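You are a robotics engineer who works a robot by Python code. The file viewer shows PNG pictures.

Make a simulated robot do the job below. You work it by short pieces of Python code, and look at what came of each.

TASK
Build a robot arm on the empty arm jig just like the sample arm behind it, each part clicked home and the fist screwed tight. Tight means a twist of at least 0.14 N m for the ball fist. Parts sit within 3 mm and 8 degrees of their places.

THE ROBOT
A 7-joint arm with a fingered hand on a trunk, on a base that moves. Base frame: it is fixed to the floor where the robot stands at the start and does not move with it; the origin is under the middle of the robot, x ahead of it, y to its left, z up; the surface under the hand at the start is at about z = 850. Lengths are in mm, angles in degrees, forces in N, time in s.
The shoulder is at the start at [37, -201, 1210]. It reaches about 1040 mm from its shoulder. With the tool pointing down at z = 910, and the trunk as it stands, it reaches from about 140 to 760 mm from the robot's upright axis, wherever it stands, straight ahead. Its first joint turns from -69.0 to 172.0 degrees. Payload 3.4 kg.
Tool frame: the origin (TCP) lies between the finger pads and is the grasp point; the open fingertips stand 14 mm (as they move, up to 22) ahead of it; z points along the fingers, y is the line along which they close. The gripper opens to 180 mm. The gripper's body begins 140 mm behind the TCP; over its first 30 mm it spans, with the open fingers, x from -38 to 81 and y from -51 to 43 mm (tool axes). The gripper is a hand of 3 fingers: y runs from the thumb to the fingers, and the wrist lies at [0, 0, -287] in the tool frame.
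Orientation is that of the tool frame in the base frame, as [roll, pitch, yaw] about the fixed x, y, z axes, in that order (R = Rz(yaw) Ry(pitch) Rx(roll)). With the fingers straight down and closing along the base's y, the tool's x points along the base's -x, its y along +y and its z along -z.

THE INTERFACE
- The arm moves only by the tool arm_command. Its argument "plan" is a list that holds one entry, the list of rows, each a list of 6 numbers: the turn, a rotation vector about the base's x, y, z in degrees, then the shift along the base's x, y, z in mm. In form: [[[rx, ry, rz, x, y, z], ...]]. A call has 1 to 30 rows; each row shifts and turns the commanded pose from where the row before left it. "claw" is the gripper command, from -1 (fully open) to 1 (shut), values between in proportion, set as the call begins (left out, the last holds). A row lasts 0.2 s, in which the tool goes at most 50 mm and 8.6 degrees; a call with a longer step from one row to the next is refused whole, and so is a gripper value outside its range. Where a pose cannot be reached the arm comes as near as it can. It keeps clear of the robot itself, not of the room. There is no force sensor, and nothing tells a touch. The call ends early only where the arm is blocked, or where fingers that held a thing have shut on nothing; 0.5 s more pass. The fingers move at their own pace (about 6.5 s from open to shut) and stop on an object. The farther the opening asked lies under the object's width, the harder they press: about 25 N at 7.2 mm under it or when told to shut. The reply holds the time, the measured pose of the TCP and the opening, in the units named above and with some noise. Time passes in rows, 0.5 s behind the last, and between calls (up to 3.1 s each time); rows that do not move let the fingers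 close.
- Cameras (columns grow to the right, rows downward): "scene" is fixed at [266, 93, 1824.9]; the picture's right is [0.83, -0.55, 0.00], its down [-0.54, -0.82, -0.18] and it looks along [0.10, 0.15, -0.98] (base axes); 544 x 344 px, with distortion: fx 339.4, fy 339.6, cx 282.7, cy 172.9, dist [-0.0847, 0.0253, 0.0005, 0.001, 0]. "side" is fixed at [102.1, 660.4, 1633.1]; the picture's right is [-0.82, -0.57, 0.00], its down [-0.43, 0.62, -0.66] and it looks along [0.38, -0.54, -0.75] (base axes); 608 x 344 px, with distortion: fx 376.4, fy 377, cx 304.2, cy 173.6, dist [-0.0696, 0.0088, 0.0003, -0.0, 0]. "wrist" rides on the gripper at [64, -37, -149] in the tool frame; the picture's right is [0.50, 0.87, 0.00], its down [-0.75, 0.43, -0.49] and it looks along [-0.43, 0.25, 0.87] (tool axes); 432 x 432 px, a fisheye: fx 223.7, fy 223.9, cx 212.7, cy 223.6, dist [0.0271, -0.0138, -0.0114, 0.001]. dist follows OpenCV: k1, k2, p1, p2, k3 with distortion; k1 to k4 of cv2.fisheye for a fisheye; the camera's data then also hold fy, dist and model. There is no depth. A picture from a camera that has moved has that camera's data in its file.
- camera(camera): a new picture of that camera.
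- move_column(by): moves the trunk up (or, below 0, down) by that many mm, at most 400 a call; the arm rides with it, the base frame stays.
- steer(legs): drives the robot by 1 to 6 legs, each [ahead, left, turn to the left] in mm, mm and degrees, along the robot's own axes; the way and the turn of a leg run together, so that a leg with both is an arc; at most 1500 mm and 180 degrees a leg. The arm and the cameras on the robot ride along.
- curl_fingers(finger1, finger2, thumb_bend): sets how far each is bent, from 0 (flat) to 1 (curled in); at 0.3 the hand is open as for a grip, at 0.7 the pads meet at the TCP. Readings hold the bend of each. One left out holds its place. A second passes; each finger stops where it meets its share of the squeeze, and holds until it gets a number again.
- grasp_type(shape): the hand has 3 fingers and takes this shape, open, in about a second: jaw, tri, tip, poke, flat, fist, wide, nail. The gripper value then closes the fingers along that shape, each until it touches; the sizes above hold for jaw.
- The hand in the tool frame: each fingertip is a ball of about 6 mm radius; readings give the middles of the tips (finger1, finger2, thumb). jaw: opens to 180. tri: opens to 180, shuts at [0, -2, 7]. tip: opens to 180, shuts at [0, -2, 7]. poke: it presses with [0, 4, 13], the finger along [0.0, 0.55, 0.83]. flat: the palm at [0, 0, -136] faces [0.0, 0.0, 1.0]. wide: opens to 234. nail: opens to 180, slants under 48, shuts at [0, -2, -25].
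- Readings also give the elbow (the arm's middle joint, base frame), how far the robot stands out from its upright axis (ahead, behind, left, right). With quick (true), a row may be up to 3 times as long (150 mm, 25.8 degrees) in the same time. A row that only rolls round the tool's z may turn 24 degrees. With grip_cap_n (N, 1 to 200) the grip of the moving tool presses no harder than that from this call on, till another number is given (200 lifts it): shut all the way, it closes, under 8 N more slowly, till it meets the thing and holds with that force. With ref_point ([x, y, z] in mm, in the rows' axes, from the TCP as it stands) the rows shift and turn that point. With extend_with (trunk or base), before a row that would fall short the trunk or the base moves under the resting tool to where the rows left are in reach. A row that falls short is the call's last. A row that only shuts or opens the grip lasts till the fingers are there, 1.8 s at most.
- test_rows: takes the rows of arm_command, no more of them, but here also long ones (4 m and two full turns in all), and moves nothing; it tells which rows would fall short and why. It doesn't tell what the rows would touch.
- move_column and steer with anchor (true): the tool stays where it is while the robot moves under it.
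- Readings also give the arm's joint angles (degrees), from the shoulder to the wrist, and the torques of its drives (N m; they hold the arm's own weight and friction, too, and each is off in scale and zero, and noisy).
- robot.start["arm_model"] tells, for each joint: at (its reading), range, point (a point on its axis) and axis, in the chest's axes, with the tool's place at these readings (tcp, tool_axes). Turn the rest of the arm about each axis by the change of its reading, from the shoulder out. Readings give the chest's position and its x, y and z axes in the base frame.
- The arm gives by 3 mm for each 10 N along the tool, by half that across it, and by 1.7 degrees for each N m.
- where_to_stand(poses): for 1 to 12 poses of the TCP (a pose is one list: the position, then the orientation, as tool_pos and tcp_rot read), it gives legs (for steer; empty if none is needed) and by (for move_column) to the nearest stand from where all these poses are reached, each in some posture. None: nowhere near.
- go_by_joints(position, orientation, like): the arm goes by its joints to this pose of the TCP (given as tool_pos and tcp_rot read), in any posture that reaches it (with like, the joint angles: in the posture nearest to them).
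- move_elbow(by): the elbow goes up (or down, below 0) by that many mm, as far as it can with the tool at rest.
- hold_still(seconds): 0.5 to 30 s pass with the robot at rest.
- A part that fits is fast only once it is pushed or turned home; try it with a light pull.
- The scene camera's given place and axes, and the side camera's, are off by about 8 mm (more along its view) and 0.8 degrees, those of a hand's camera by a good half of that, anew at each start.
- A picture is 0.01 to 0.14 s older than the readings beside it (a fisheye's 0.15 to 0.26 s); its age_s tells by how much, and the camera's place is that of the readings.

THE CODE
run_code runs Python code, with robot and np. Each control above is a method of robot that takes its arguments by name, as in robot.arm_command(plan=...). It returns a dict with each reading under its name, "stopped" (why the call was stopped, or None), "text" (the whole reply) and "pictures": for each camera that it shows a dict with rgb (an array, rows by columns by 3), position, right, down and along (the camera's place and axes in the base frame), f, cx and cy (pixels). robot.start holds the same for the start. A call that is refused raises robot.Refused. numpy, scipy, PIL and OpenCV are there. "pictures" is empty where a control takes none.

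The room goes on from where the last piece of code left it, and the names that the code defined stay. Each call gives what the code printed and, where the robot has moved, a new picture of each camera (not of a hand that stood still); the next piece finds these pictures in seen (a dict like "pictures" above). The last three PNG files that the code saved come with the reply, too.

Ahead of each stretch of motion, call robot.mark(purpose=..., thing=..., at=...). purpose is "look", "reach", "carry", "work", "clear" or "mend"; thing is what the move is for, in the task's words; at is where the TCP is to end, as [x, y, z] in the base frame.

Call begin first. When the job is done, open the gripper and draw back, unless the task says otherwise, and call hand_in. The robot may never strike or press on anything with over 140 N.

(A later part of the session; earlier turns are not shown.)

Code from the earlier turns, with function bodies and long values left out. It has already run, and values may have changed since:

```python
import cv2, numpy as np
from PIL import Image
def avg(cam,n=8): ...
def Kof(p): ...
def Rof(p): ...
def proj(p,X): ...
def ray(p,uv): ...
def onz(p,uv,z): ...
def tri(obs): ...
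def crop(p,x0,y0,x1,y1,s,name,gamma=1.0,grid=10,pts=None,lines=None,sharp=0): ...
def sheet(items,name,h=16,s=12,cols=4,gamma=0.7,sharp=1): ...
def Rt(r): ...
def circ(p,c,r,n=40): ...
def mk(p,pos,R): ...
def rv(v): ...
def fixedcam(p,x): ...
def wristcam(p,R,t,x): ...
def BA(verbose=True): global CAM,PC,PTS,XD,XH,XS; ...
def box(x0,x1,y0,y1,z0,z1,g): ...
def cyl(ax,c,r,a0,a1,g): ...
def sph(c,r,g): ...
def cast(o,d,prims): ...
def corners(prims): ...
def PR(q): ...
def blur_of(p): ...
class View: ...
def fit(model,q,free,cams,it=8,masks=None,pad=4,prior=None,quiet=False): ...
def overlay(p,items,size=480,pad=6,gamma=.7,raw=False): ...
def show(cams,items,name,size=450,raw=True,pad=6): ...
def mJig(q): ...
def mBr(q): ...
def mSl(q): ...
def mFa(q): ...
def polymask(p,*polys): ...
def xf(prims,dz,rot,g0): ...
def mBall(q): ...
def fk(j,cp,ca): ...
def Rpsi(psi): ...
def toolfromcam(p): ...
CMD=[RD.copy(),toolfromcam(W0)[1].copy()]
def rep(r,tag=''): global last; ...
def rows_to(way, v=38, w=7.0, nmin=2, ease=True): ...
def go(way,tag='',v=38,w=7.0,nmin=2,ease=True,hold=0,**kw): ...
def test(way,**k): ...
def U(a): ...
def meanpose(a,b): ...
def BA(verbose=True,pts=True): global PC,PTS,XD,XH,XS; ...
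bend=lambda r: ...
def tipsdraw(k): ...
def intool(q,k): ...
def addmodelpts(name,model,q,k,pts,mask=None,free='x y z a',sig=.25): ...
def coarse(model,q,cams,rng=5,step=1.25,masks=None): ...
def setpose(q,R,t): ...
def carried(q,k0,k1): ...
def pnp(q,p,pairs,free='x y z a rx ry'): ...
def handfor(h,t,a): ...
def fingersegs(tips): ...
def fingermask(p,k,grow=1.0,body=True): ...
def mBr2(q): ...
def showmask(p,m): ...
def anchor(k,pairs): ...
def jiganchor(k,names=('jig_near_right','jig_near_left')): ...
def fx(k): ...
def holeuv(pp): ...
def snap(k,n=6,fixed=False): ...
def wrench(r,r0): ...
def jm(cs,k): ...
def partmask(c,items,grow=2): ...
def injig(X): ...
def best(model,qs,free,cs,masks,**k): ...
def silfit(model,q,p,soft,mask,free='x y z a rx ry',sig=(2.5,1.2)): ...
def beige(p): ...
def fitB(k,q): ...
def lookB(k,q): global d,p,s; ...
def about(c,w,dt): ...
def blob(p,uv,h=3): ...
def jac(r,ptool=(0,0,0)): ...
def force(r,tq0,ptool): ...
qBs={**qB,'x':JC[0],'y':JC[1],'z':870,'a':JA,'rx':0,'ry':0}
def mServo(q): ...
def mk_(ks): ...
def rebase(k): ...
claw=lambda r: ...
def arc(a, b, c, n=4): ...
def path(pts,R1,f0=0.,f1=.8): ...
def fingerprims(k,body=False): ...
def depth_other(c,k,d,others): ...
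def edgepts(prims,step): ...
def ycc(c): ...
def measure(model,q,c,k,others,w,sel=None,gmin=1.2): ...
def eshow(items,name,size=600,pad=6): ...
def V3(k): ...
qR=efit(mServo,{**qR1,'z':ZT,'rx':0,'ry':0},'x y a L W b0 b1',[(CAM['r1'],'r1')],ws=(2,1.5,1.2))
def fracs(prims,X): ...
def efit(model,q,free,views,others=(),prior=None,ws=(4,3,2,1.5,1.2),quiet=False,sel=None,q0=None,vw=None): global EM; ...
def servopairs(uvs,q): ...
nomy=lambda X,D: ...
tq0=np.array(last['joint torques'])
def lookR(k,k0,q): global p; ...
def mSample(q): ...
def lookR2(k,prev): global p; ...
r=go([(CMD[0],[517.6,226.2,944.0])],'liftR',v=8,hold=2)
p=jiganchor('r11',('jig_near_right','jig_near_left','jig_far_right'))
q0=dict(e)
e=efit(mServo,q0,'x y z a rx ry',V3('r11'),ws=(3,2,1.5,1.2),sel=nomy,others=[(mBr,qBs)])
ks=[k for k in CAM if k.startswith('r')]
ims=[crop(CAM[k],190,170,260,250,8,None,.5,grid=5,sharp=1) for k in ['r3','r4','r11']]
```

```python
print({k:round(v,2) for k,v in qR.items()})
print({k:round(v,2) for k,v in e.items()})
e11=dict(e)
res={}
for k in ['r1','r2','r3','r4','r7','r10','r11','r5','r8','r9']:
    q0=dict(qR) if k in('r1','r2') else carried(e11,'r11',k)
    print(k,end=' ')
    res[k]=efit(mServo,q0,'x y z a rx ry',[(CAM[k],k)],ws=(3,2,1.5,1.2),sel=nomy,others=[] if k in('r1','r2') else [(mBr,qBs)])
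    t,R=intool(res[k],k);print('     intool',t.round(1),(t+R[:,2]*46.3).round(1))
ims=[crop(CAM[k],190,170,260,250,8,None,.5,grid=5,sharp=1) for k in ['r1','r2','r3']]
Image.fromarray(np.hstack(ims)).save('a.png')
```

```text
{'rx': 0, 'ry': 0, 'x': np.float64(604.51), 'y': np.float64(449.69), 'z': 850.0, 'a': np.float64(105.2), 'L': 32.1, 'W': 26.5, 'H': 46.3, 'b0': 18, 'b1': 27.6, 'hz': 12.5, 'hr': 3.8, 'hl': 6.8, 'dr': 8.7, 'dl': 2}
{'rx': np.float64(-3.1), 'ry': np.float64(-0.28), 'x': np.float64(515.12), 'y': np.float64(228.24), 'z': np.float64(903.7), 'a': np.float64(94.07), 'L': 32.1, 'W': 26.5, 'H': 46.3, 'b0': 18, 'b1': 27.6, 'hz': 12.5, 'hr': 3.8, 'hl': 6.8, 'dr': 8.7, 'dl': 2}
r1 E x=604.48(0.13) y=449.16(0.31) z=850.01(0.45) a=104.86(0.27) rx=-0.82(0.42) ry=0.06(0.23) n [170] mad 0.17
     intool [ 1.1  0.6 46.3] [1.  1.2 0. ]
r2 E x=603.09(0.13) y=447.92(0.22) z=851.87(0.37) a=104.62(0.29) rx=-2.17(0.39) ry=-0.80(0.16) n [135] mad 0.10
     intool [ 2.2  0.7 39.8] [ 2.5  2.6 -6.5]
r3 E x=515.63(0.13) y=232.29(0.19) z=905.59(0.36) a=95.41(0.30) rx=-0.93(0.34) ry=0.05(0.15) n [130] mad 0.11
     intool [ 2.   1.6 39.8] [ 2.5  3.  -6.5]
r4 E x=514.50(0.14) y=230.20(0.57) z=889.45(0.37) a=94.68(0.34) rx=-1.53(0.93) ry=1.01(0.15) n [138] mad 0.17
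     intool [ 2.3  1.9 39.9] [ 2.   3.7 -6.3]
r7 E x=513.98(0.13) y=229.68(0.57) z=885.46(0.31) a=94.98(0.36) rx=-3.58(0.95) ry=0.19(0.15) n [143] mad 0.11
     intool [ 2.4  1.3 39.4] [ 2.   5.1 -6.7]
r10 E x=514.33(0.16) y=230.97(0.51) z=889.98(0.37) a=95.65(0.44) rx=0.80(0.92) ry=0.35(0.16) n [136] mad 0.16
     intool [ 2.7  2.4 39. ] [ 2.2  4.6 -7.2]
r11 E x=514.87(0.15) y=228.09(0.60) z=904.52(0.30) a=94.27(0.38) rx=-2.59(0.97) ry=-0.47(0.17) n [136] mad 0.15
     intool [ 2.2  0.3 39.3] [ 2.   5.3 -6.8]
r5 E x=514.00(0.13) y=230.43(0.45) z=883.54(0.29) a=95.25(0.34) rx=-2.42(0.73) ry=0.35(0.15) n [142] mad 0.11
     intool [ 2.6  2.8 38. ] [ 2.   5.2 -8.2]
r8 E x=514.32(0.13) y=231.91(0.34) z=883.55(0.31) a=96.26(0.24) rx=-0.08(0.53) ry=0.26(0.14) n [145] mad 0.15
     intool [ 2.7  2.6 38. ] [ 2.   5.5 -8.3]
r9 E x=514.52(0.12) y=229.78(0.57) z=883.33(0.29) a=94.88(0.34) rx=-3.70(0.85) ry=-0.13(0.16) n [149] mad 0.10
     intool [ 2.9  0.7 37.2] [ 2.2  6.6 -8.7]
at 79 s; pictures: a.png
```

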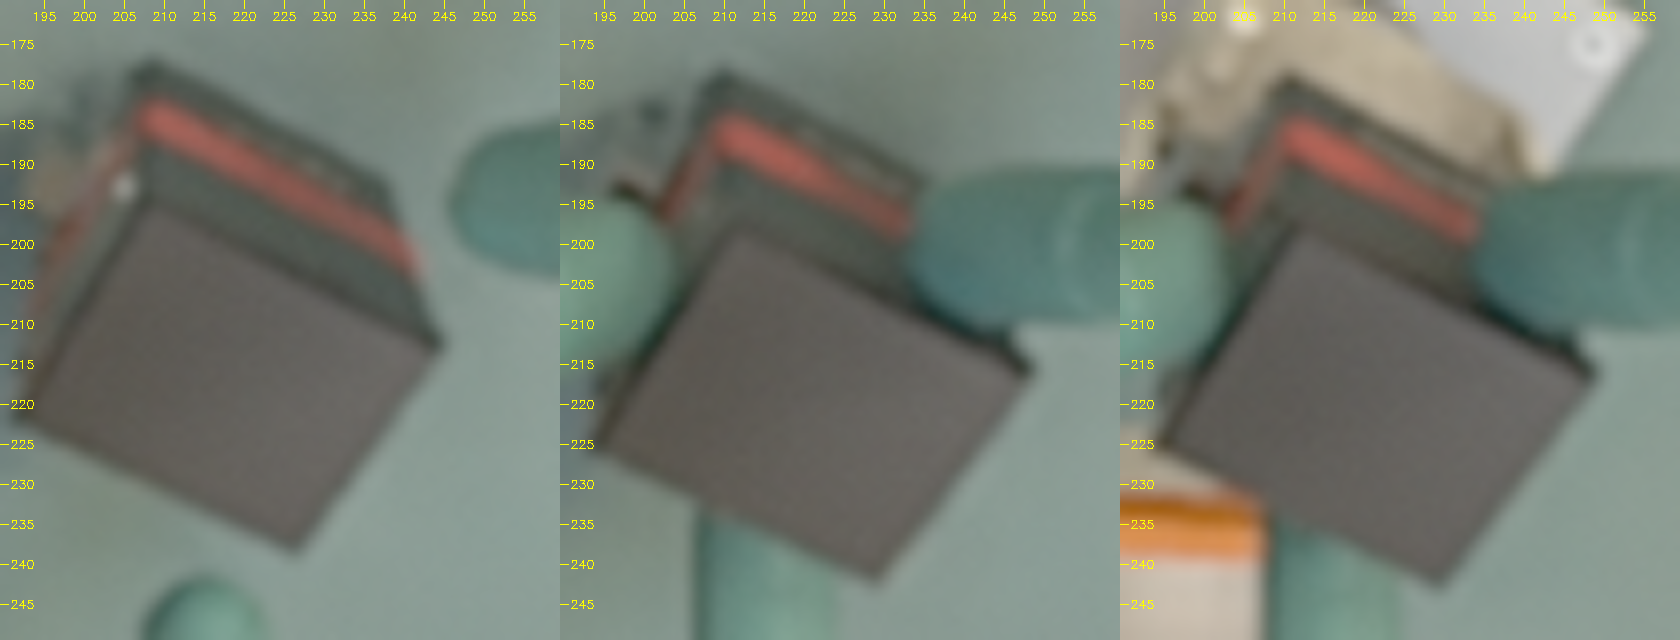

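```python
R1,t1=about([515,230.5,950],[0.8,0.3,1.0],[-0.1,0.6,0]);print(t1)
robot.mark(purpose='mend',thing='red servo (press it home again)',at=[t1[0],t1[1],920])
r=go([(R1,t1+[0,0,-3]),(R1,[t1[0],t1[1],912])],'pressR',v=7,hold=2)
force(r,tq0,[2,2,28]);e=lookR2('r12',['r8','r9'])
```

```text
[517.54 226.93 943.93]
pressR t 81.1 stop None pos [518.5 225.9 928.7] d [ 1.  -1.  16.7] drot [ 0.33 -0.22 -0.3 ]
   gap 32.0 bend [0.64, 0.66, 0.63] tips [[19.8, 7.6, 4.6], [-15.3, 6.2, 4.8], [0.0, -16.8, 5.0]] 
   j [101.1, 33.9, -100.2, 95.0, -81.7, 79.9, 143.0] tq [5.15, -3.43, -1.81, 3.11, -0.94, -1.64, 0.29]
   F by hand [  1.    9.1 -34.4]
r12 tool [517.64 226.   929.1 ] cam d [-0.76 -0.82 17.51] [ 0.27 -0.2  -0.18]
anchor [-0.91 -0.28 -0.03 -0.01  0.01  0.01] res [ 0.05 -0.06  0.01 -0.09 -0.04  0.1 ] tool [516.73 225.73 929.07] vs cmd [-0.81 -1.2  17.07]
E x=516.66(0.10) y=228.12(1.42) z=885.89(0.62) a=94.88(0.46) rx=-4.15(1.86) ry=-7.92(0.28) n [55, 33] mad 0.12
at 81 s; pictures: scene, wrist, side, b.png, a.png, c.png
```

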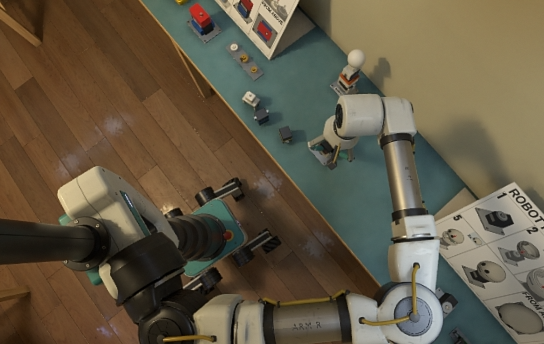

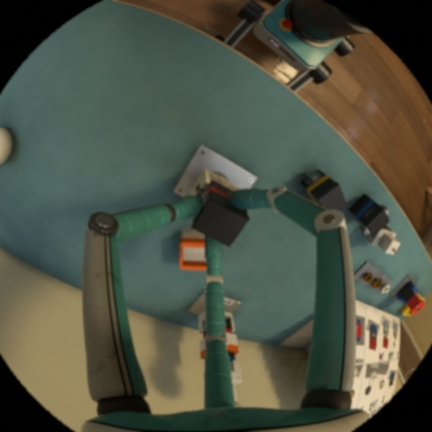

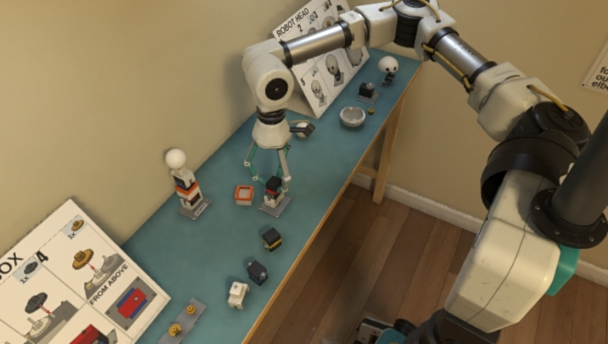

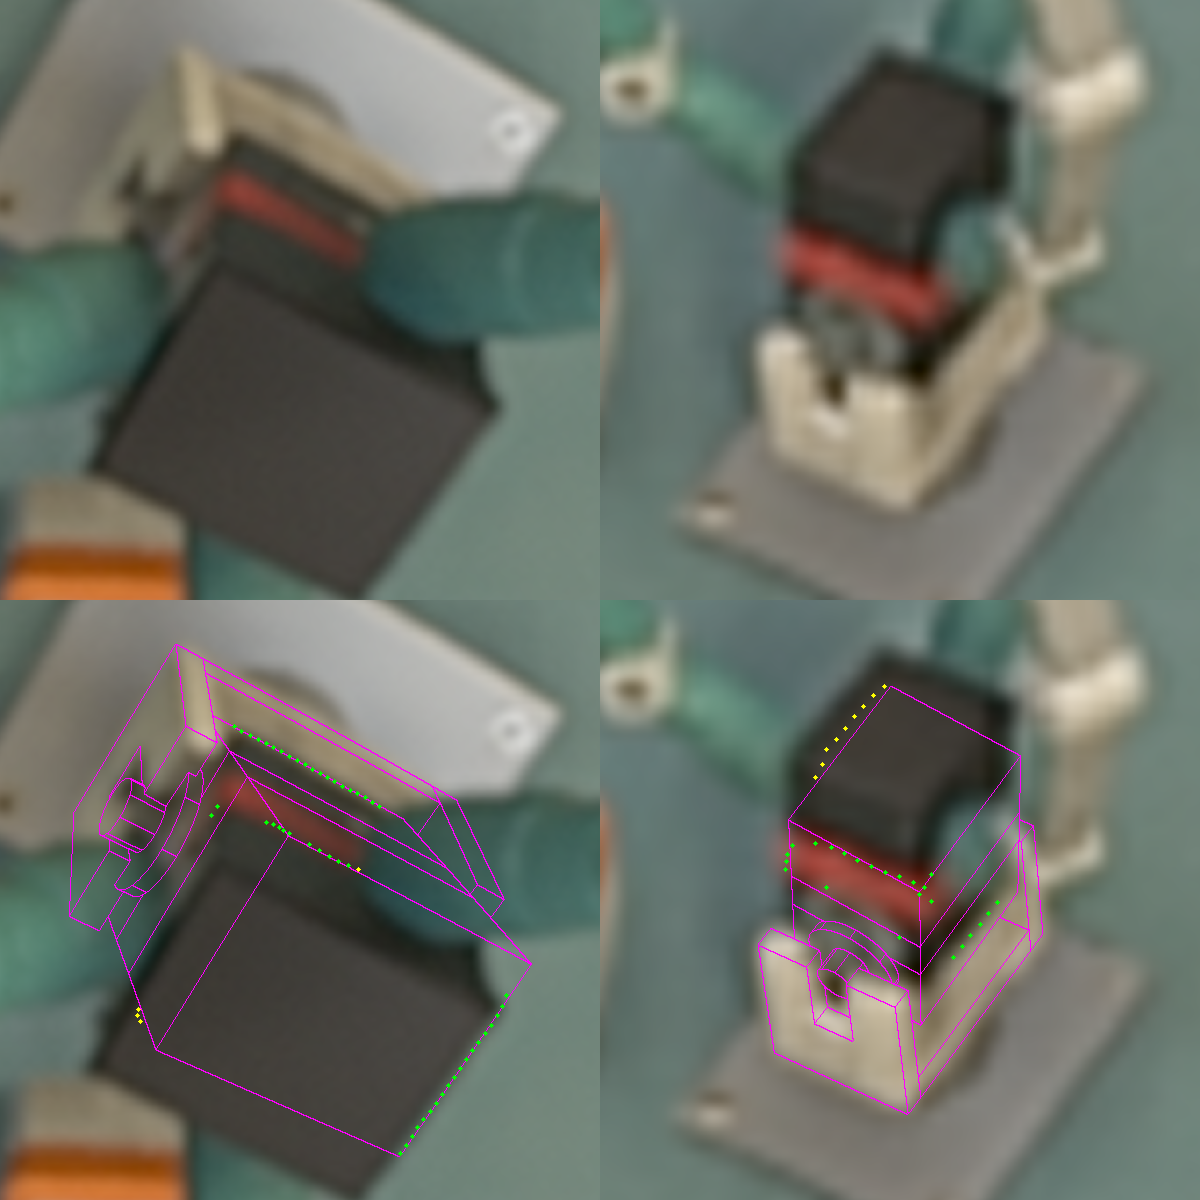

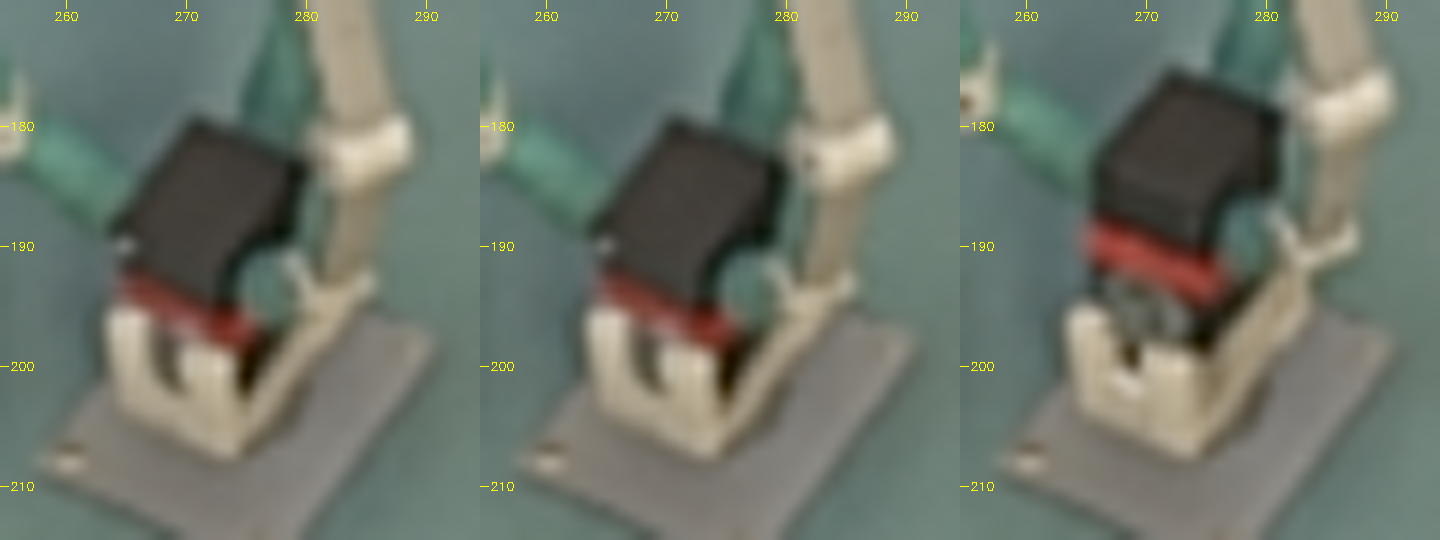

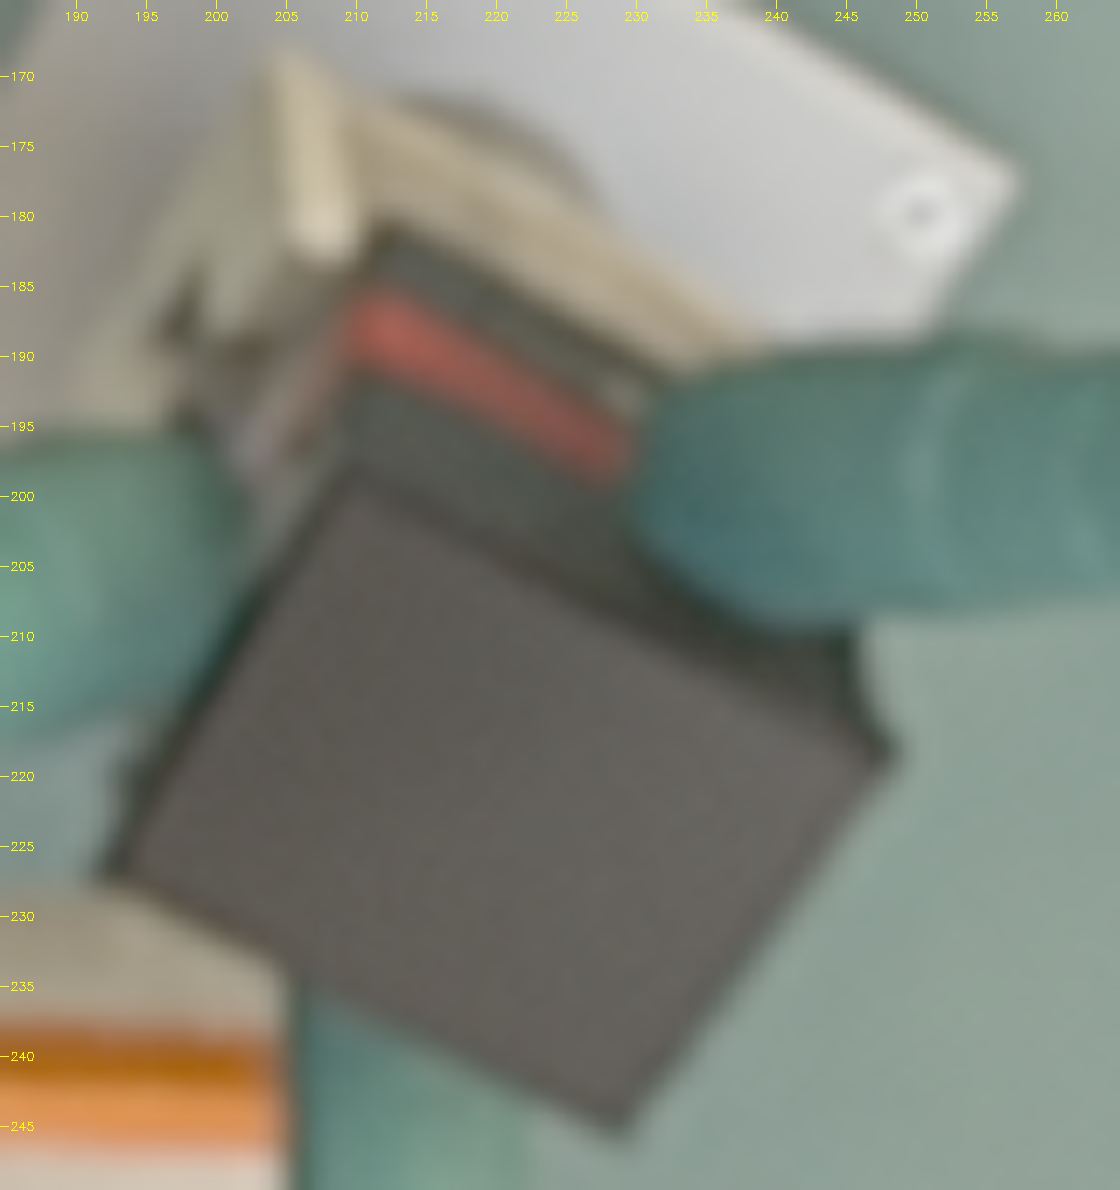

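```python
q0={**e11,'x':515,'y':233,'z':894,'rx':7,'ry':0,'a':95.5}
e12=efit(mServo,q0,'x y z a rx ry',V3('r12'),ws=(4,3,2,1.5,1.2),sel=nomy,others=[(mBr,qBs)]);eshow([(mServo,e12),(mBr,qBs)],'b.png')
e12w=efit(mServo,e12,'x y z a rx ry',[(CAM['r12'],'r12')],ws=(2,1.5,1.2),others=[(mBr,qBs)])
t,R=intool(e12,'r12');print('     intool',t.round(1),(t+R[:,2]*46.3).round(1))
for k in ['r11','r12']:
    b=efit(mBr,qBs,'x y z a rx ry',V3(k),ws=(2,1.5,1.2),others=[(mServo,e12 if k=='r12' else e11)])
print({k:round(v,2) for k,v in qBs.items()})
```

```text
E x=513.50(0.12) y=231.44(0.53) z=893.90(0.20) a=97.06(0.40) rx=6.72(0.78) ry=0.94(0.18) n [123, 14, 59] mad 0.17
E x=513.55(0.12) y=230.95(0.52) z=893.95(0.34) a=96.80(0.32) rx=6.01(0.53) ry=0.72(0.21) n [139] mad 0.16
     intool [ 2.8  3.2 35.5] [  2.3   1.5 -10.7]
E x=514.98(0.35) y=231.06(0.16) z=870.61(0.32) a=94.89(0.58) rx=-0.45(0.51) ry=0.38(1.08) n [49, 30] mad 0.07
E x=514.04(0.32) y=231.08(0.11) z=871.19(0.30) a=96.13(0.43) rx=-2.17(0.33) ry=2.40(0.90) n [54, 3, 22] mad 0.08
{'x': np.float64(515.11), 'y': np.float64(231.2), 'z': 870, 'a': 95.8, 'L': 46, 'W': 28.3, 't': 6, 'c': 4.2, 'H': 31.3, 's': 8.1, 'sz': 15, 'kl': 15.4, 'kw': 7.7, 'rx': 0, 'ry': 0}
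at 81 s; pictures: b.png
```

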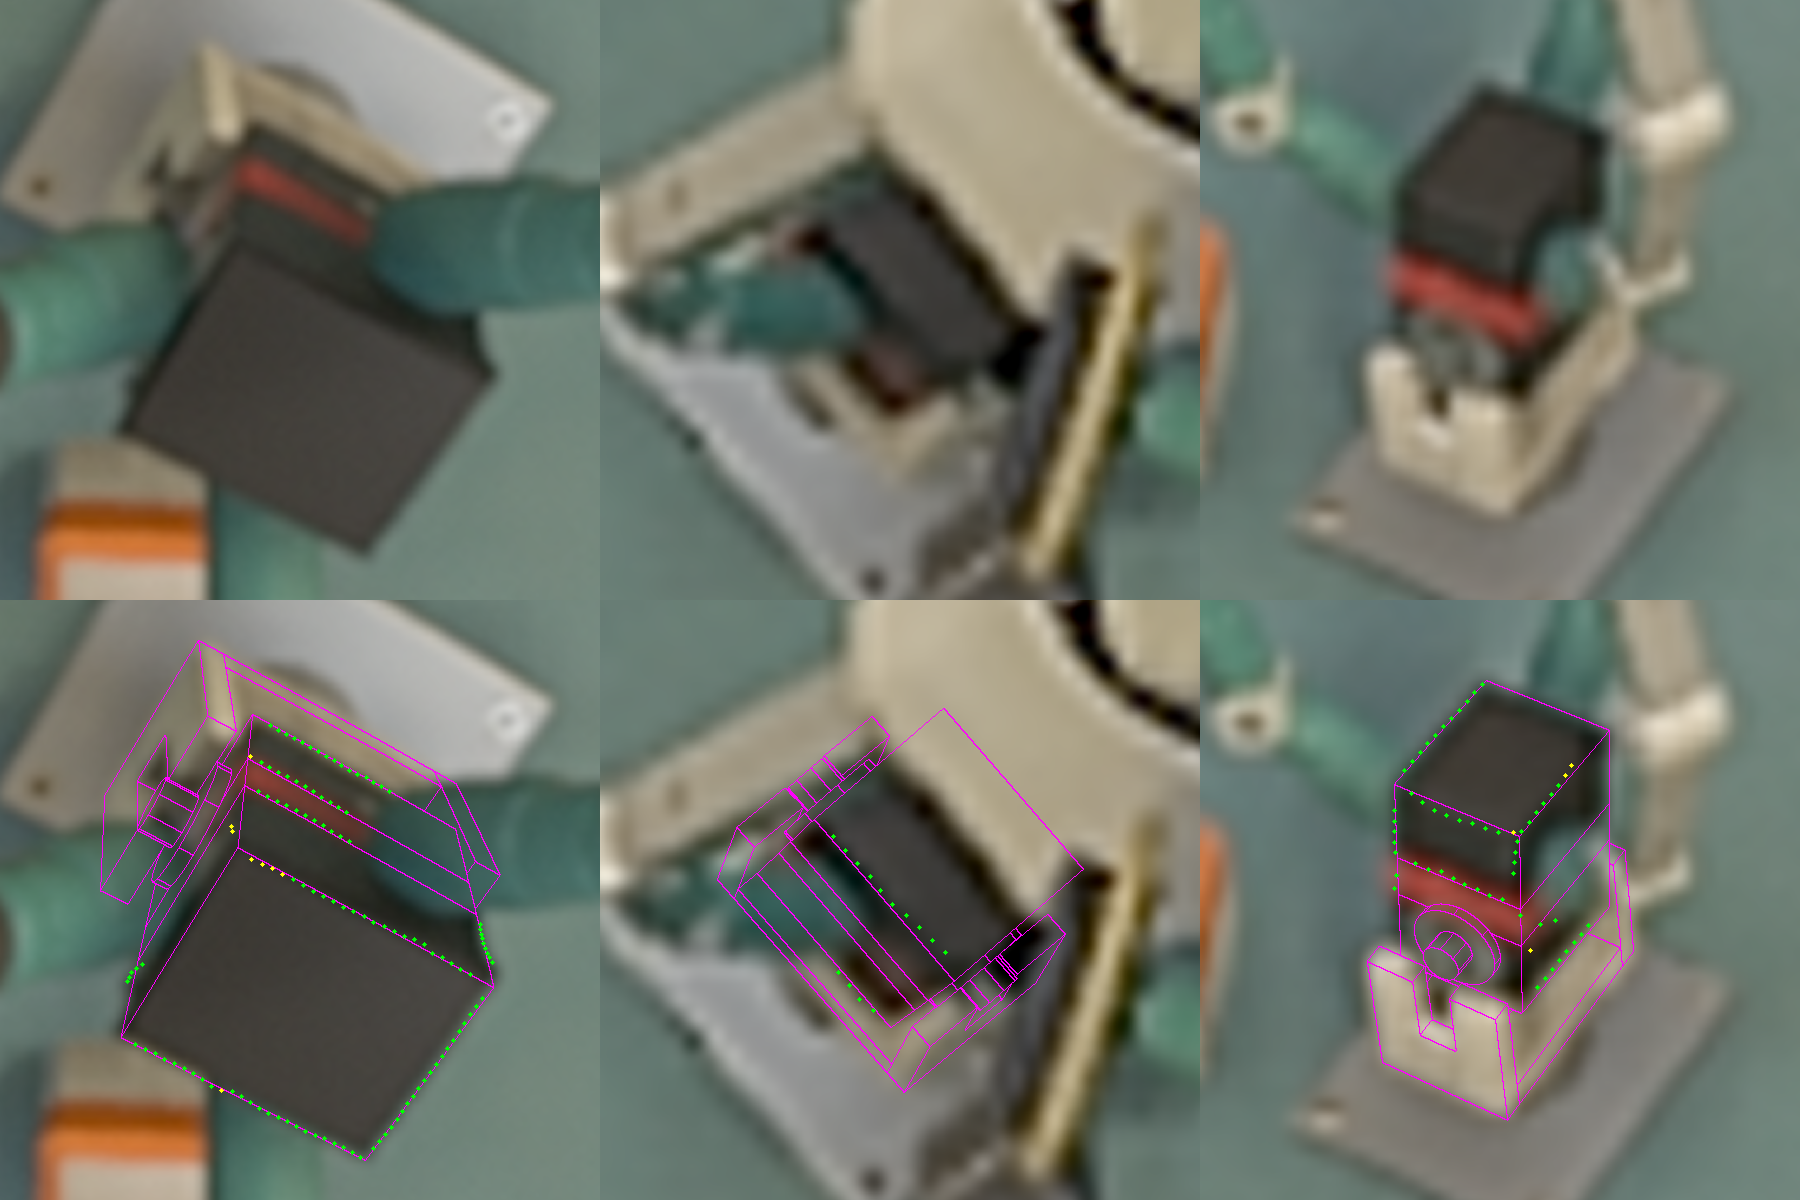

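```python
R1,t1=about([515,231,CMD[1][2]-20],[-0.8,0,-1.0],[0.7,0.2,0]);t1[2]=935;print(t1)
robot.mark(purpose='mend',thing='red servo (ease off, pins over the slots)',at=list(t1))
r=go([(R1,t1)],'easeR',v=10,hold=2)
force(r,tq0,[2,2,28])
def lookR3(k,q0):
    global p
    snap(k,fixed=True);p=jiganchor(k,('jig_near_right','jig_near_left','jig_far_right'))
    ew=efit(mServo,q0(k),'x y z a rx ry',[(CAM[k],k)],ws=(4,3,2,1.5,1.2),others=[(mBr,qBs)])
    e=efit(mServo,ew,'x y z a rx ry',V3(k),ws=(3,2,1.5,1.2),sel=nomy,others=[(mBr,qBs)]);eshow([(mServo,e),(mBr,qBs)],'b.png')
    t,R=intool(e,k);print('     intool',t.round(1),(t+R[:,2]*46.3).round(1))
    R,t=PR(e);print('pins',[injig(t+R@np.array([s*21,0,9])).round(1) for s in(1,-1)],'top',injig(t+R@np.array([0,0,46.3])).round(1))
    crop(p,185,165,265,250,12,'c.png',0.5,grid=5,sharp=1);return e
e13=lookR3('r13',lambda k:carried(e12,'r12',k))
```

```text
[518.17 227.37 935.  ]
easeR t 82.6 stop None pos [516.5 226.9 933.8] d [-1.7 -0.5 -1.2] drot [-0.32  0.12 -0.01]
   gap 30.3 bend [0.64, 0.66, 0.64] tips [[20.4, 7.5, 5.6], [-15.4, 6.9, 6.7], [0.0, -16.8, 5.0]] 
   j [102.1, 33.1, -100.2, 95.2, -81.5, 81.4, 144.8] tq [21.05, 0.69, 10.83, 1.49, 1.1, -0.74, 0.33]
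   F by hand [0.4 3.2 0.6]
r13 tool [516.82 227.04 934.66] cam d [-1.03 -0.18  0.51] [-0.3  -0.01 -0.11]
anchor [ 0.44  0.55 -0.2  -0.   -0.02  0.04] res [ 0.    0.08 -0.07 -0.16  0.09  0.11] tool [517.26 227.59 934.46] vs cmd [-0.91  0.23 -0.54]
E x=513.85(0.11) y=229.99(0.43) z=896.99(0.35) a=97.86(0.27) rx=-0.19(0.42) ry=0.16(0.16) n [148] mad 0.11
E x=514.06(0.10) y=230.73(0.46) z=896.11(0.17) a=97.76(0.36) rx=0.21(0.69) ry=0.41(0.15) n [133, 17, 55] mad 0.14
     intool [ 2.8  1.2 38.5] [ 2.5  3.7 -7.8]
pins [array([ 20.6,   1.8, 905.2]), array([-21.4,   0.3, 905. ])] top [ -0.6   0.8 942.4]
at 83 s; pictures: scene, wrist, side, b.png, c.png
```

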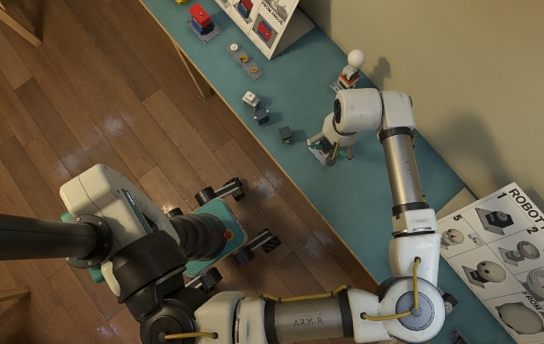

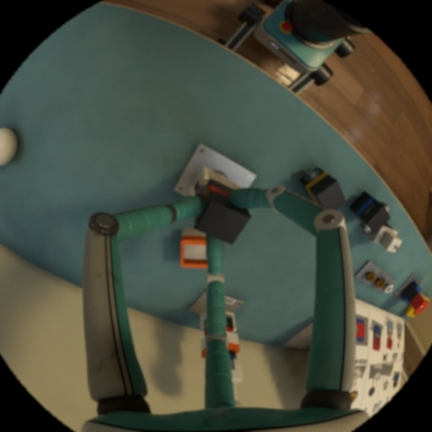

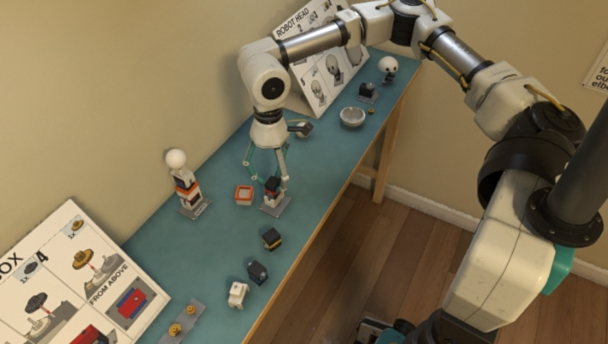

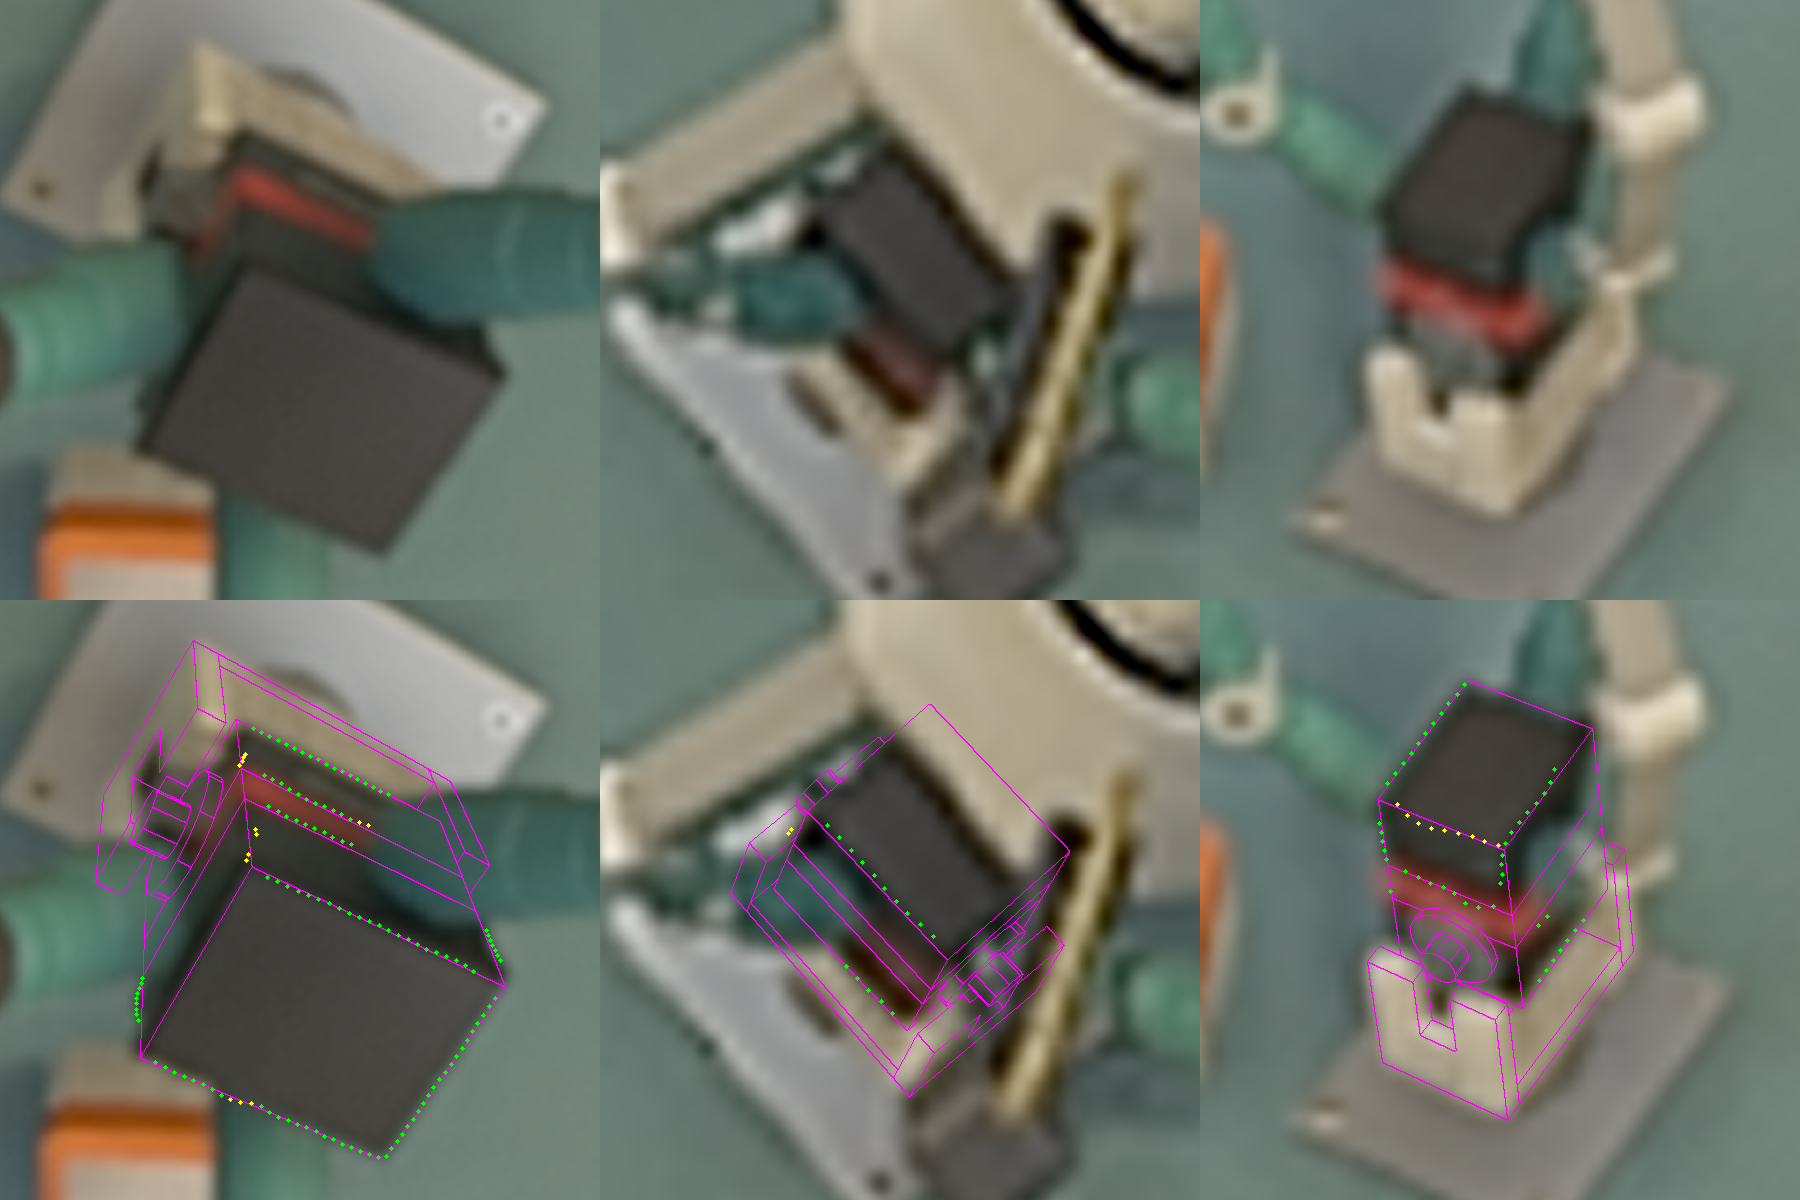

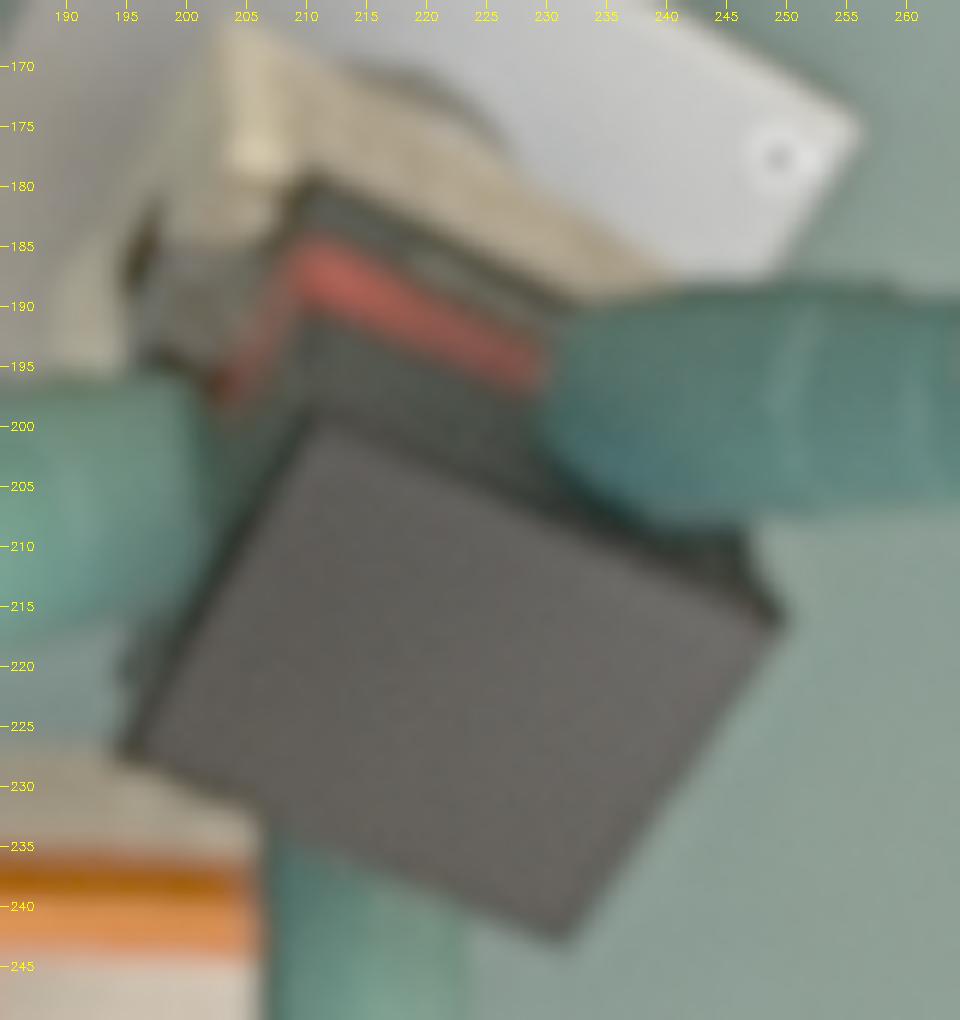

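```python
R1,t1=about([514.1,230.7,905],[0,0,-2.5],[0.6,-0.6,0]);print(t1)
robot.mark(purpose='mend',thing='red servo (pins into the slots)',at=[t1[0],t1[1],927])
r=go([(R1,t1),(R1,[t1[0],t1[1],927])],'insR',v=5,hold=2)
force(r,tq0,[2,2,28])
e14=lookR3('r14',lambda k:carried(e13,'r13',k))
```

```text
[518.62 226.59 935.  ]
insR t 83.9 stop None pos [518.3 226.3 931.5] d [-0.3 -0.3  4.5] drot [ 0.1  -0.04 -0.11]
   gap 30.4 bend [0.64, 0.66, 0.63] tips [[20.9, 6.0, 4.9], [-14.6, 6.8, 5.8], [0.0, -16.8, 5.0]] 
   j [102.1, 33.3, -101.2, 95.3, -81.5, 80.1, 147.0] tq [16.31, -0.55, 7.94, 1.98, 0.53, -1.38, 0.41]
   F by hand [ 1.1  5.8 -9.5]
r14 tool [517.27 226.31 931.67] cam d [-2.38 -0.28  4.84] [ 0.16 -0.02 -0.02]
anchor [ 0.33 -0.24 -0.25 -0.01 -0.01 -0.01] res [ 0.09 -0.04 -0.13 -0.   -0.    0.05] tool [517.6  226.07 931.42] vs cmd [-1.02 -0.52  4.42]
E x=513.65(0.13) y=230.68(0.46) z=894.64(0.33) a=97.25(0.27) rx=4.24(0.47) ry=0.83(0.18) n [137] mad 0.16
E x=513.59(0.13) y=231.10(0.51) z=894.72(0.19) a=97.33(0.37) rx=4.96(0.72) ry=0.93(0.19) n [120, 15, 56] mad 0.18
     intool [ 3.8  2.9 37. ] [ 3.2  1.8 -9.3]
pins [array([ 20.2,   2. , 905.5]), array([-21.6,   0.9, 901.8])] top [ -4.    1.2 940.8]
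at 84 s; pictures: scene, wrist, side, b.png, c.png
```

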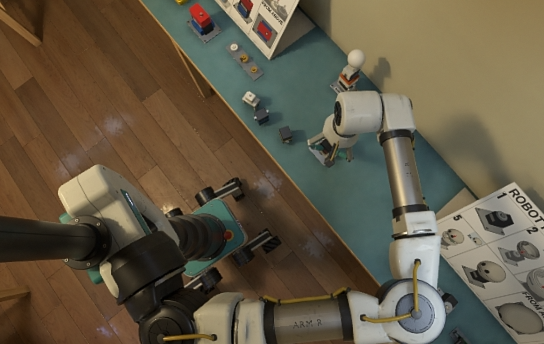

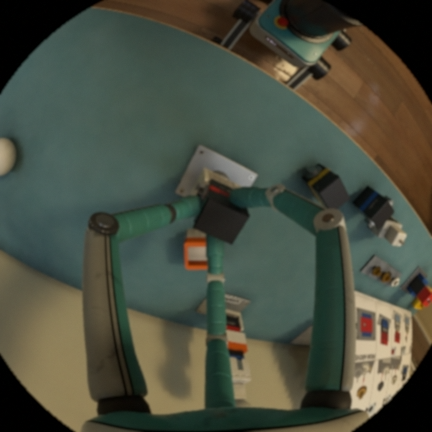

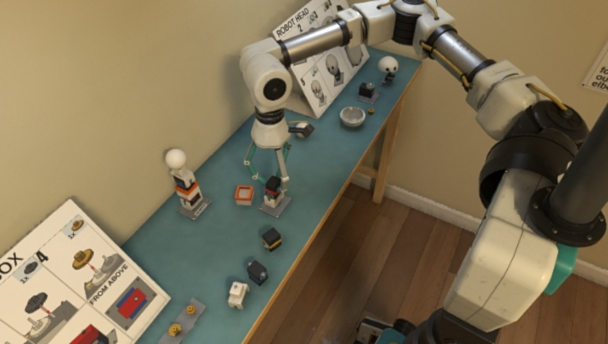

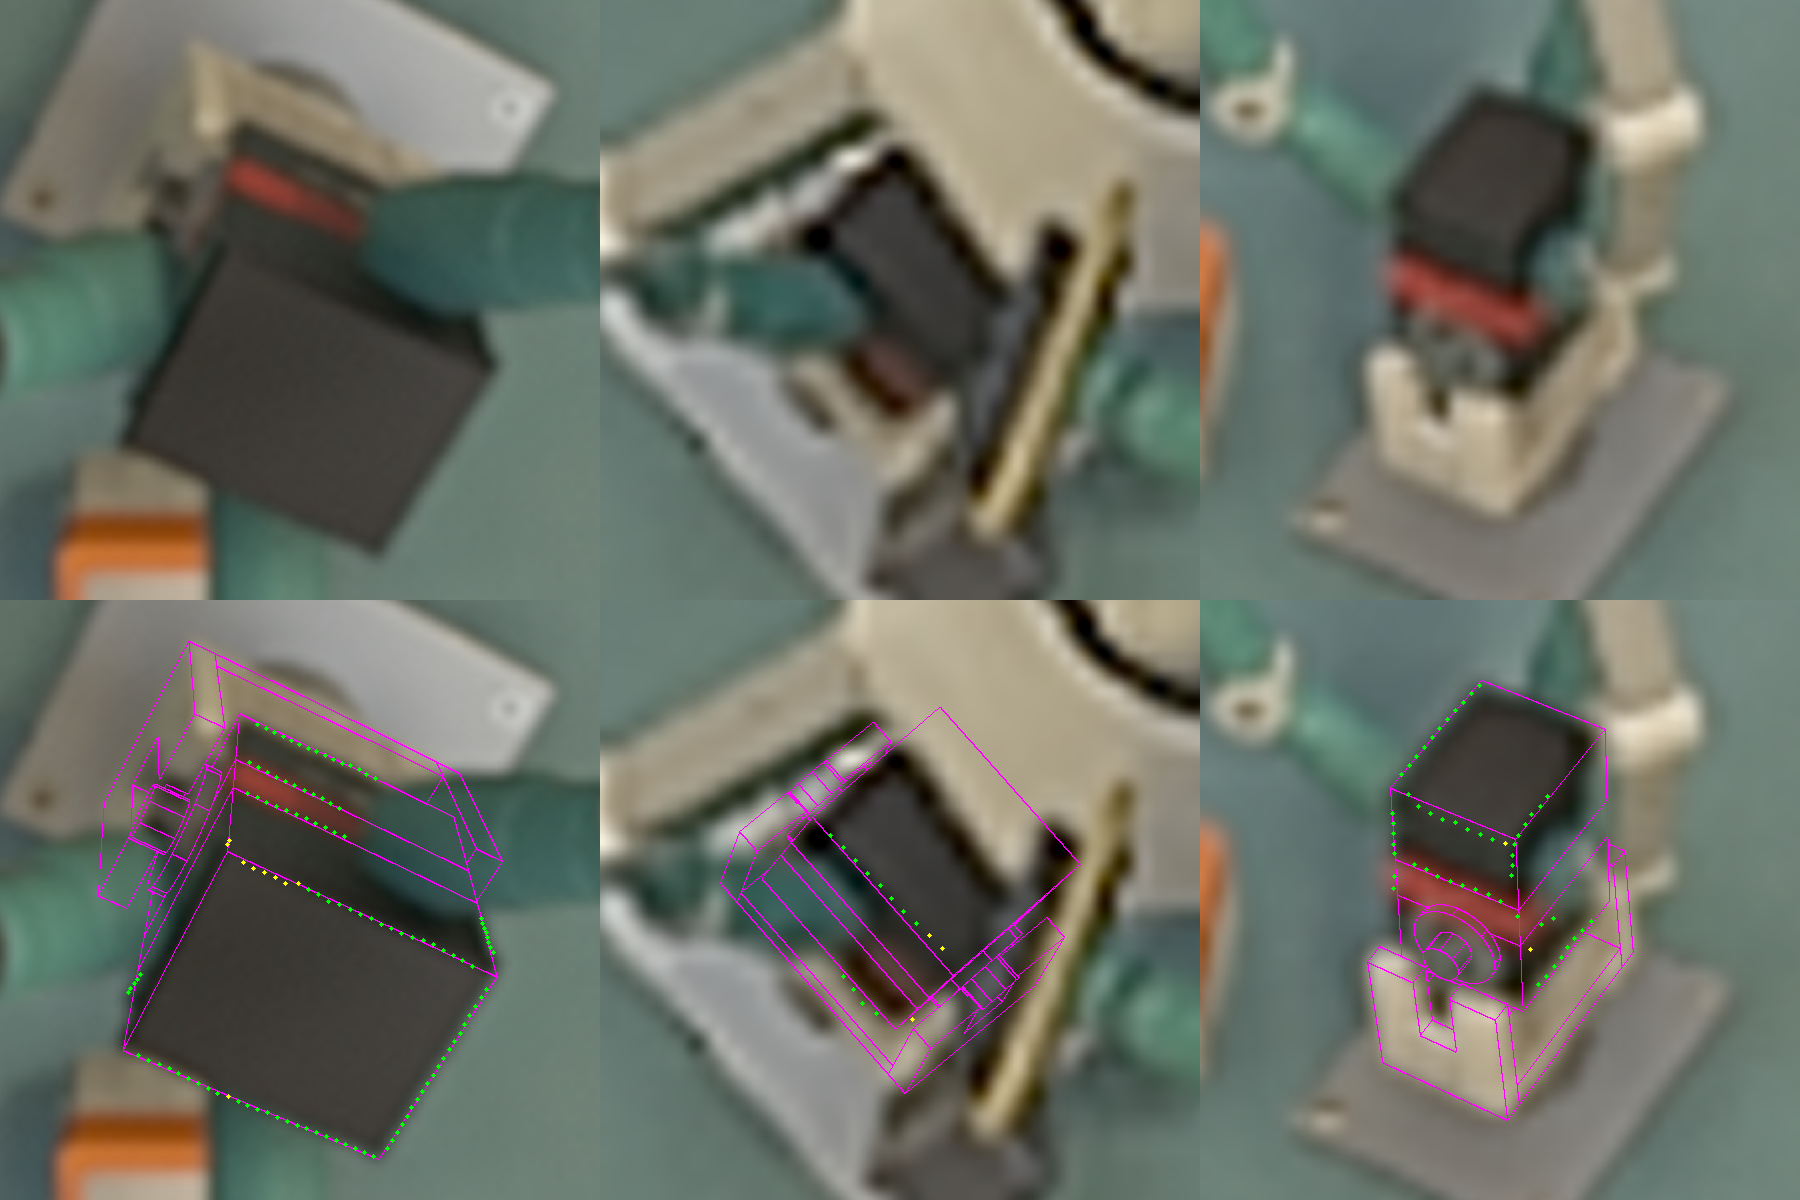

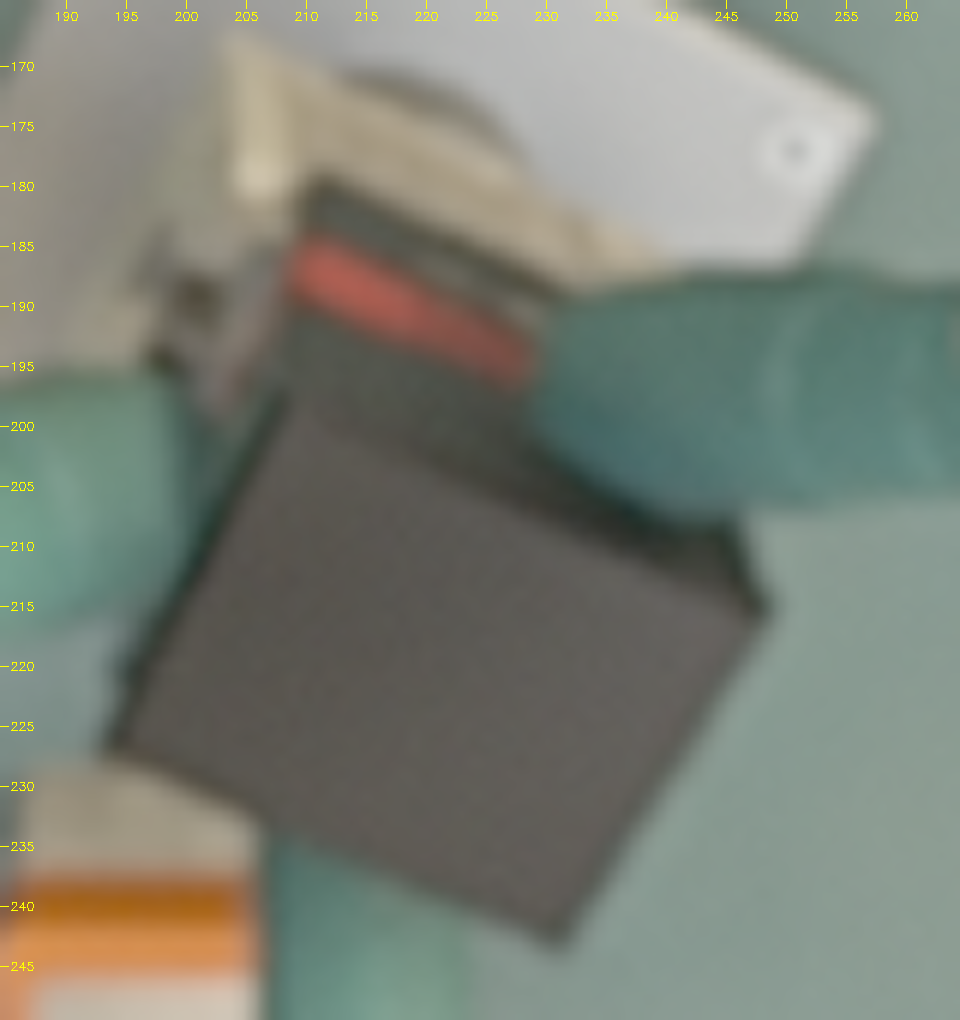

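```python
t1=np.array([518.8,225.3,937.0])
robot.mark(purpose='mend',thing='red servo (lift the pin off the prong)',at=list(t1))
r=go([(CMD[0],t1)],'easeR',v=8,hold=2)
force(r,tq0,[2,2,28])
e15=lookR3('r15',lambda k:carried(e13,'r13',k))
```

```text
easeR t 85.4 stop None pos [518.  226.8 935.7] d [-0.8  1.5 -1.3] drot [-0.   -0.05 -0.31]
   gap 28.6 bend [0.64, 0.65, 0.64] tips [[16.7, 8.4, 5.8], [-17.2, 6.0, 7.0], [-0.4, -17.6, 6.5]] 
   j [102.6, 33.4, -100.9, 95.4, -81.2, 80.6, 147.1] tq [20.85, 1.78, 10.08, 1.32, 0.77, -0.04, 0.33]
   F by hand [0.2 0.7 0.5]
r15 tool [518.02 226.48 936.33] cam d [-0.76  0.87 -0.04] [-0.06 -0.03 -0.19]
anchor [ 0.36  0.05  0.27 -0.   -0.01  0.01] res [ 0.02  0.02  0.02 -0.06 -0.05  0.06] tool [518.38 226.53 936.6 ] vs cmd [-0.42  1.23 -0.4 ]
E x=516.54(0.14) y=230.86(0.46) z=898.00(0.37) a=87.44(0.28) rx=2.20(0.44) ry=1.73(0.15) n [152] mad 0.14
E x=516.53(0.09) y=231.34(0.22) z=898.19(0.16) a=87.74(0.28) rx=3.18(0.33) ry=1.62(0.14) n [132, 15, 53] mad 0.13
     intool [ 1.6  2.5 38.6] [ 0.4  2.8 -7.7]
pins [array([ 20.2,  -4.6, 908.3]), array([-21.3,   1.3, 906. ])] top [ -2.7  -2.5 944.4]
at 85 s; pictures: scene, wrist, side, b.png, c.png
```

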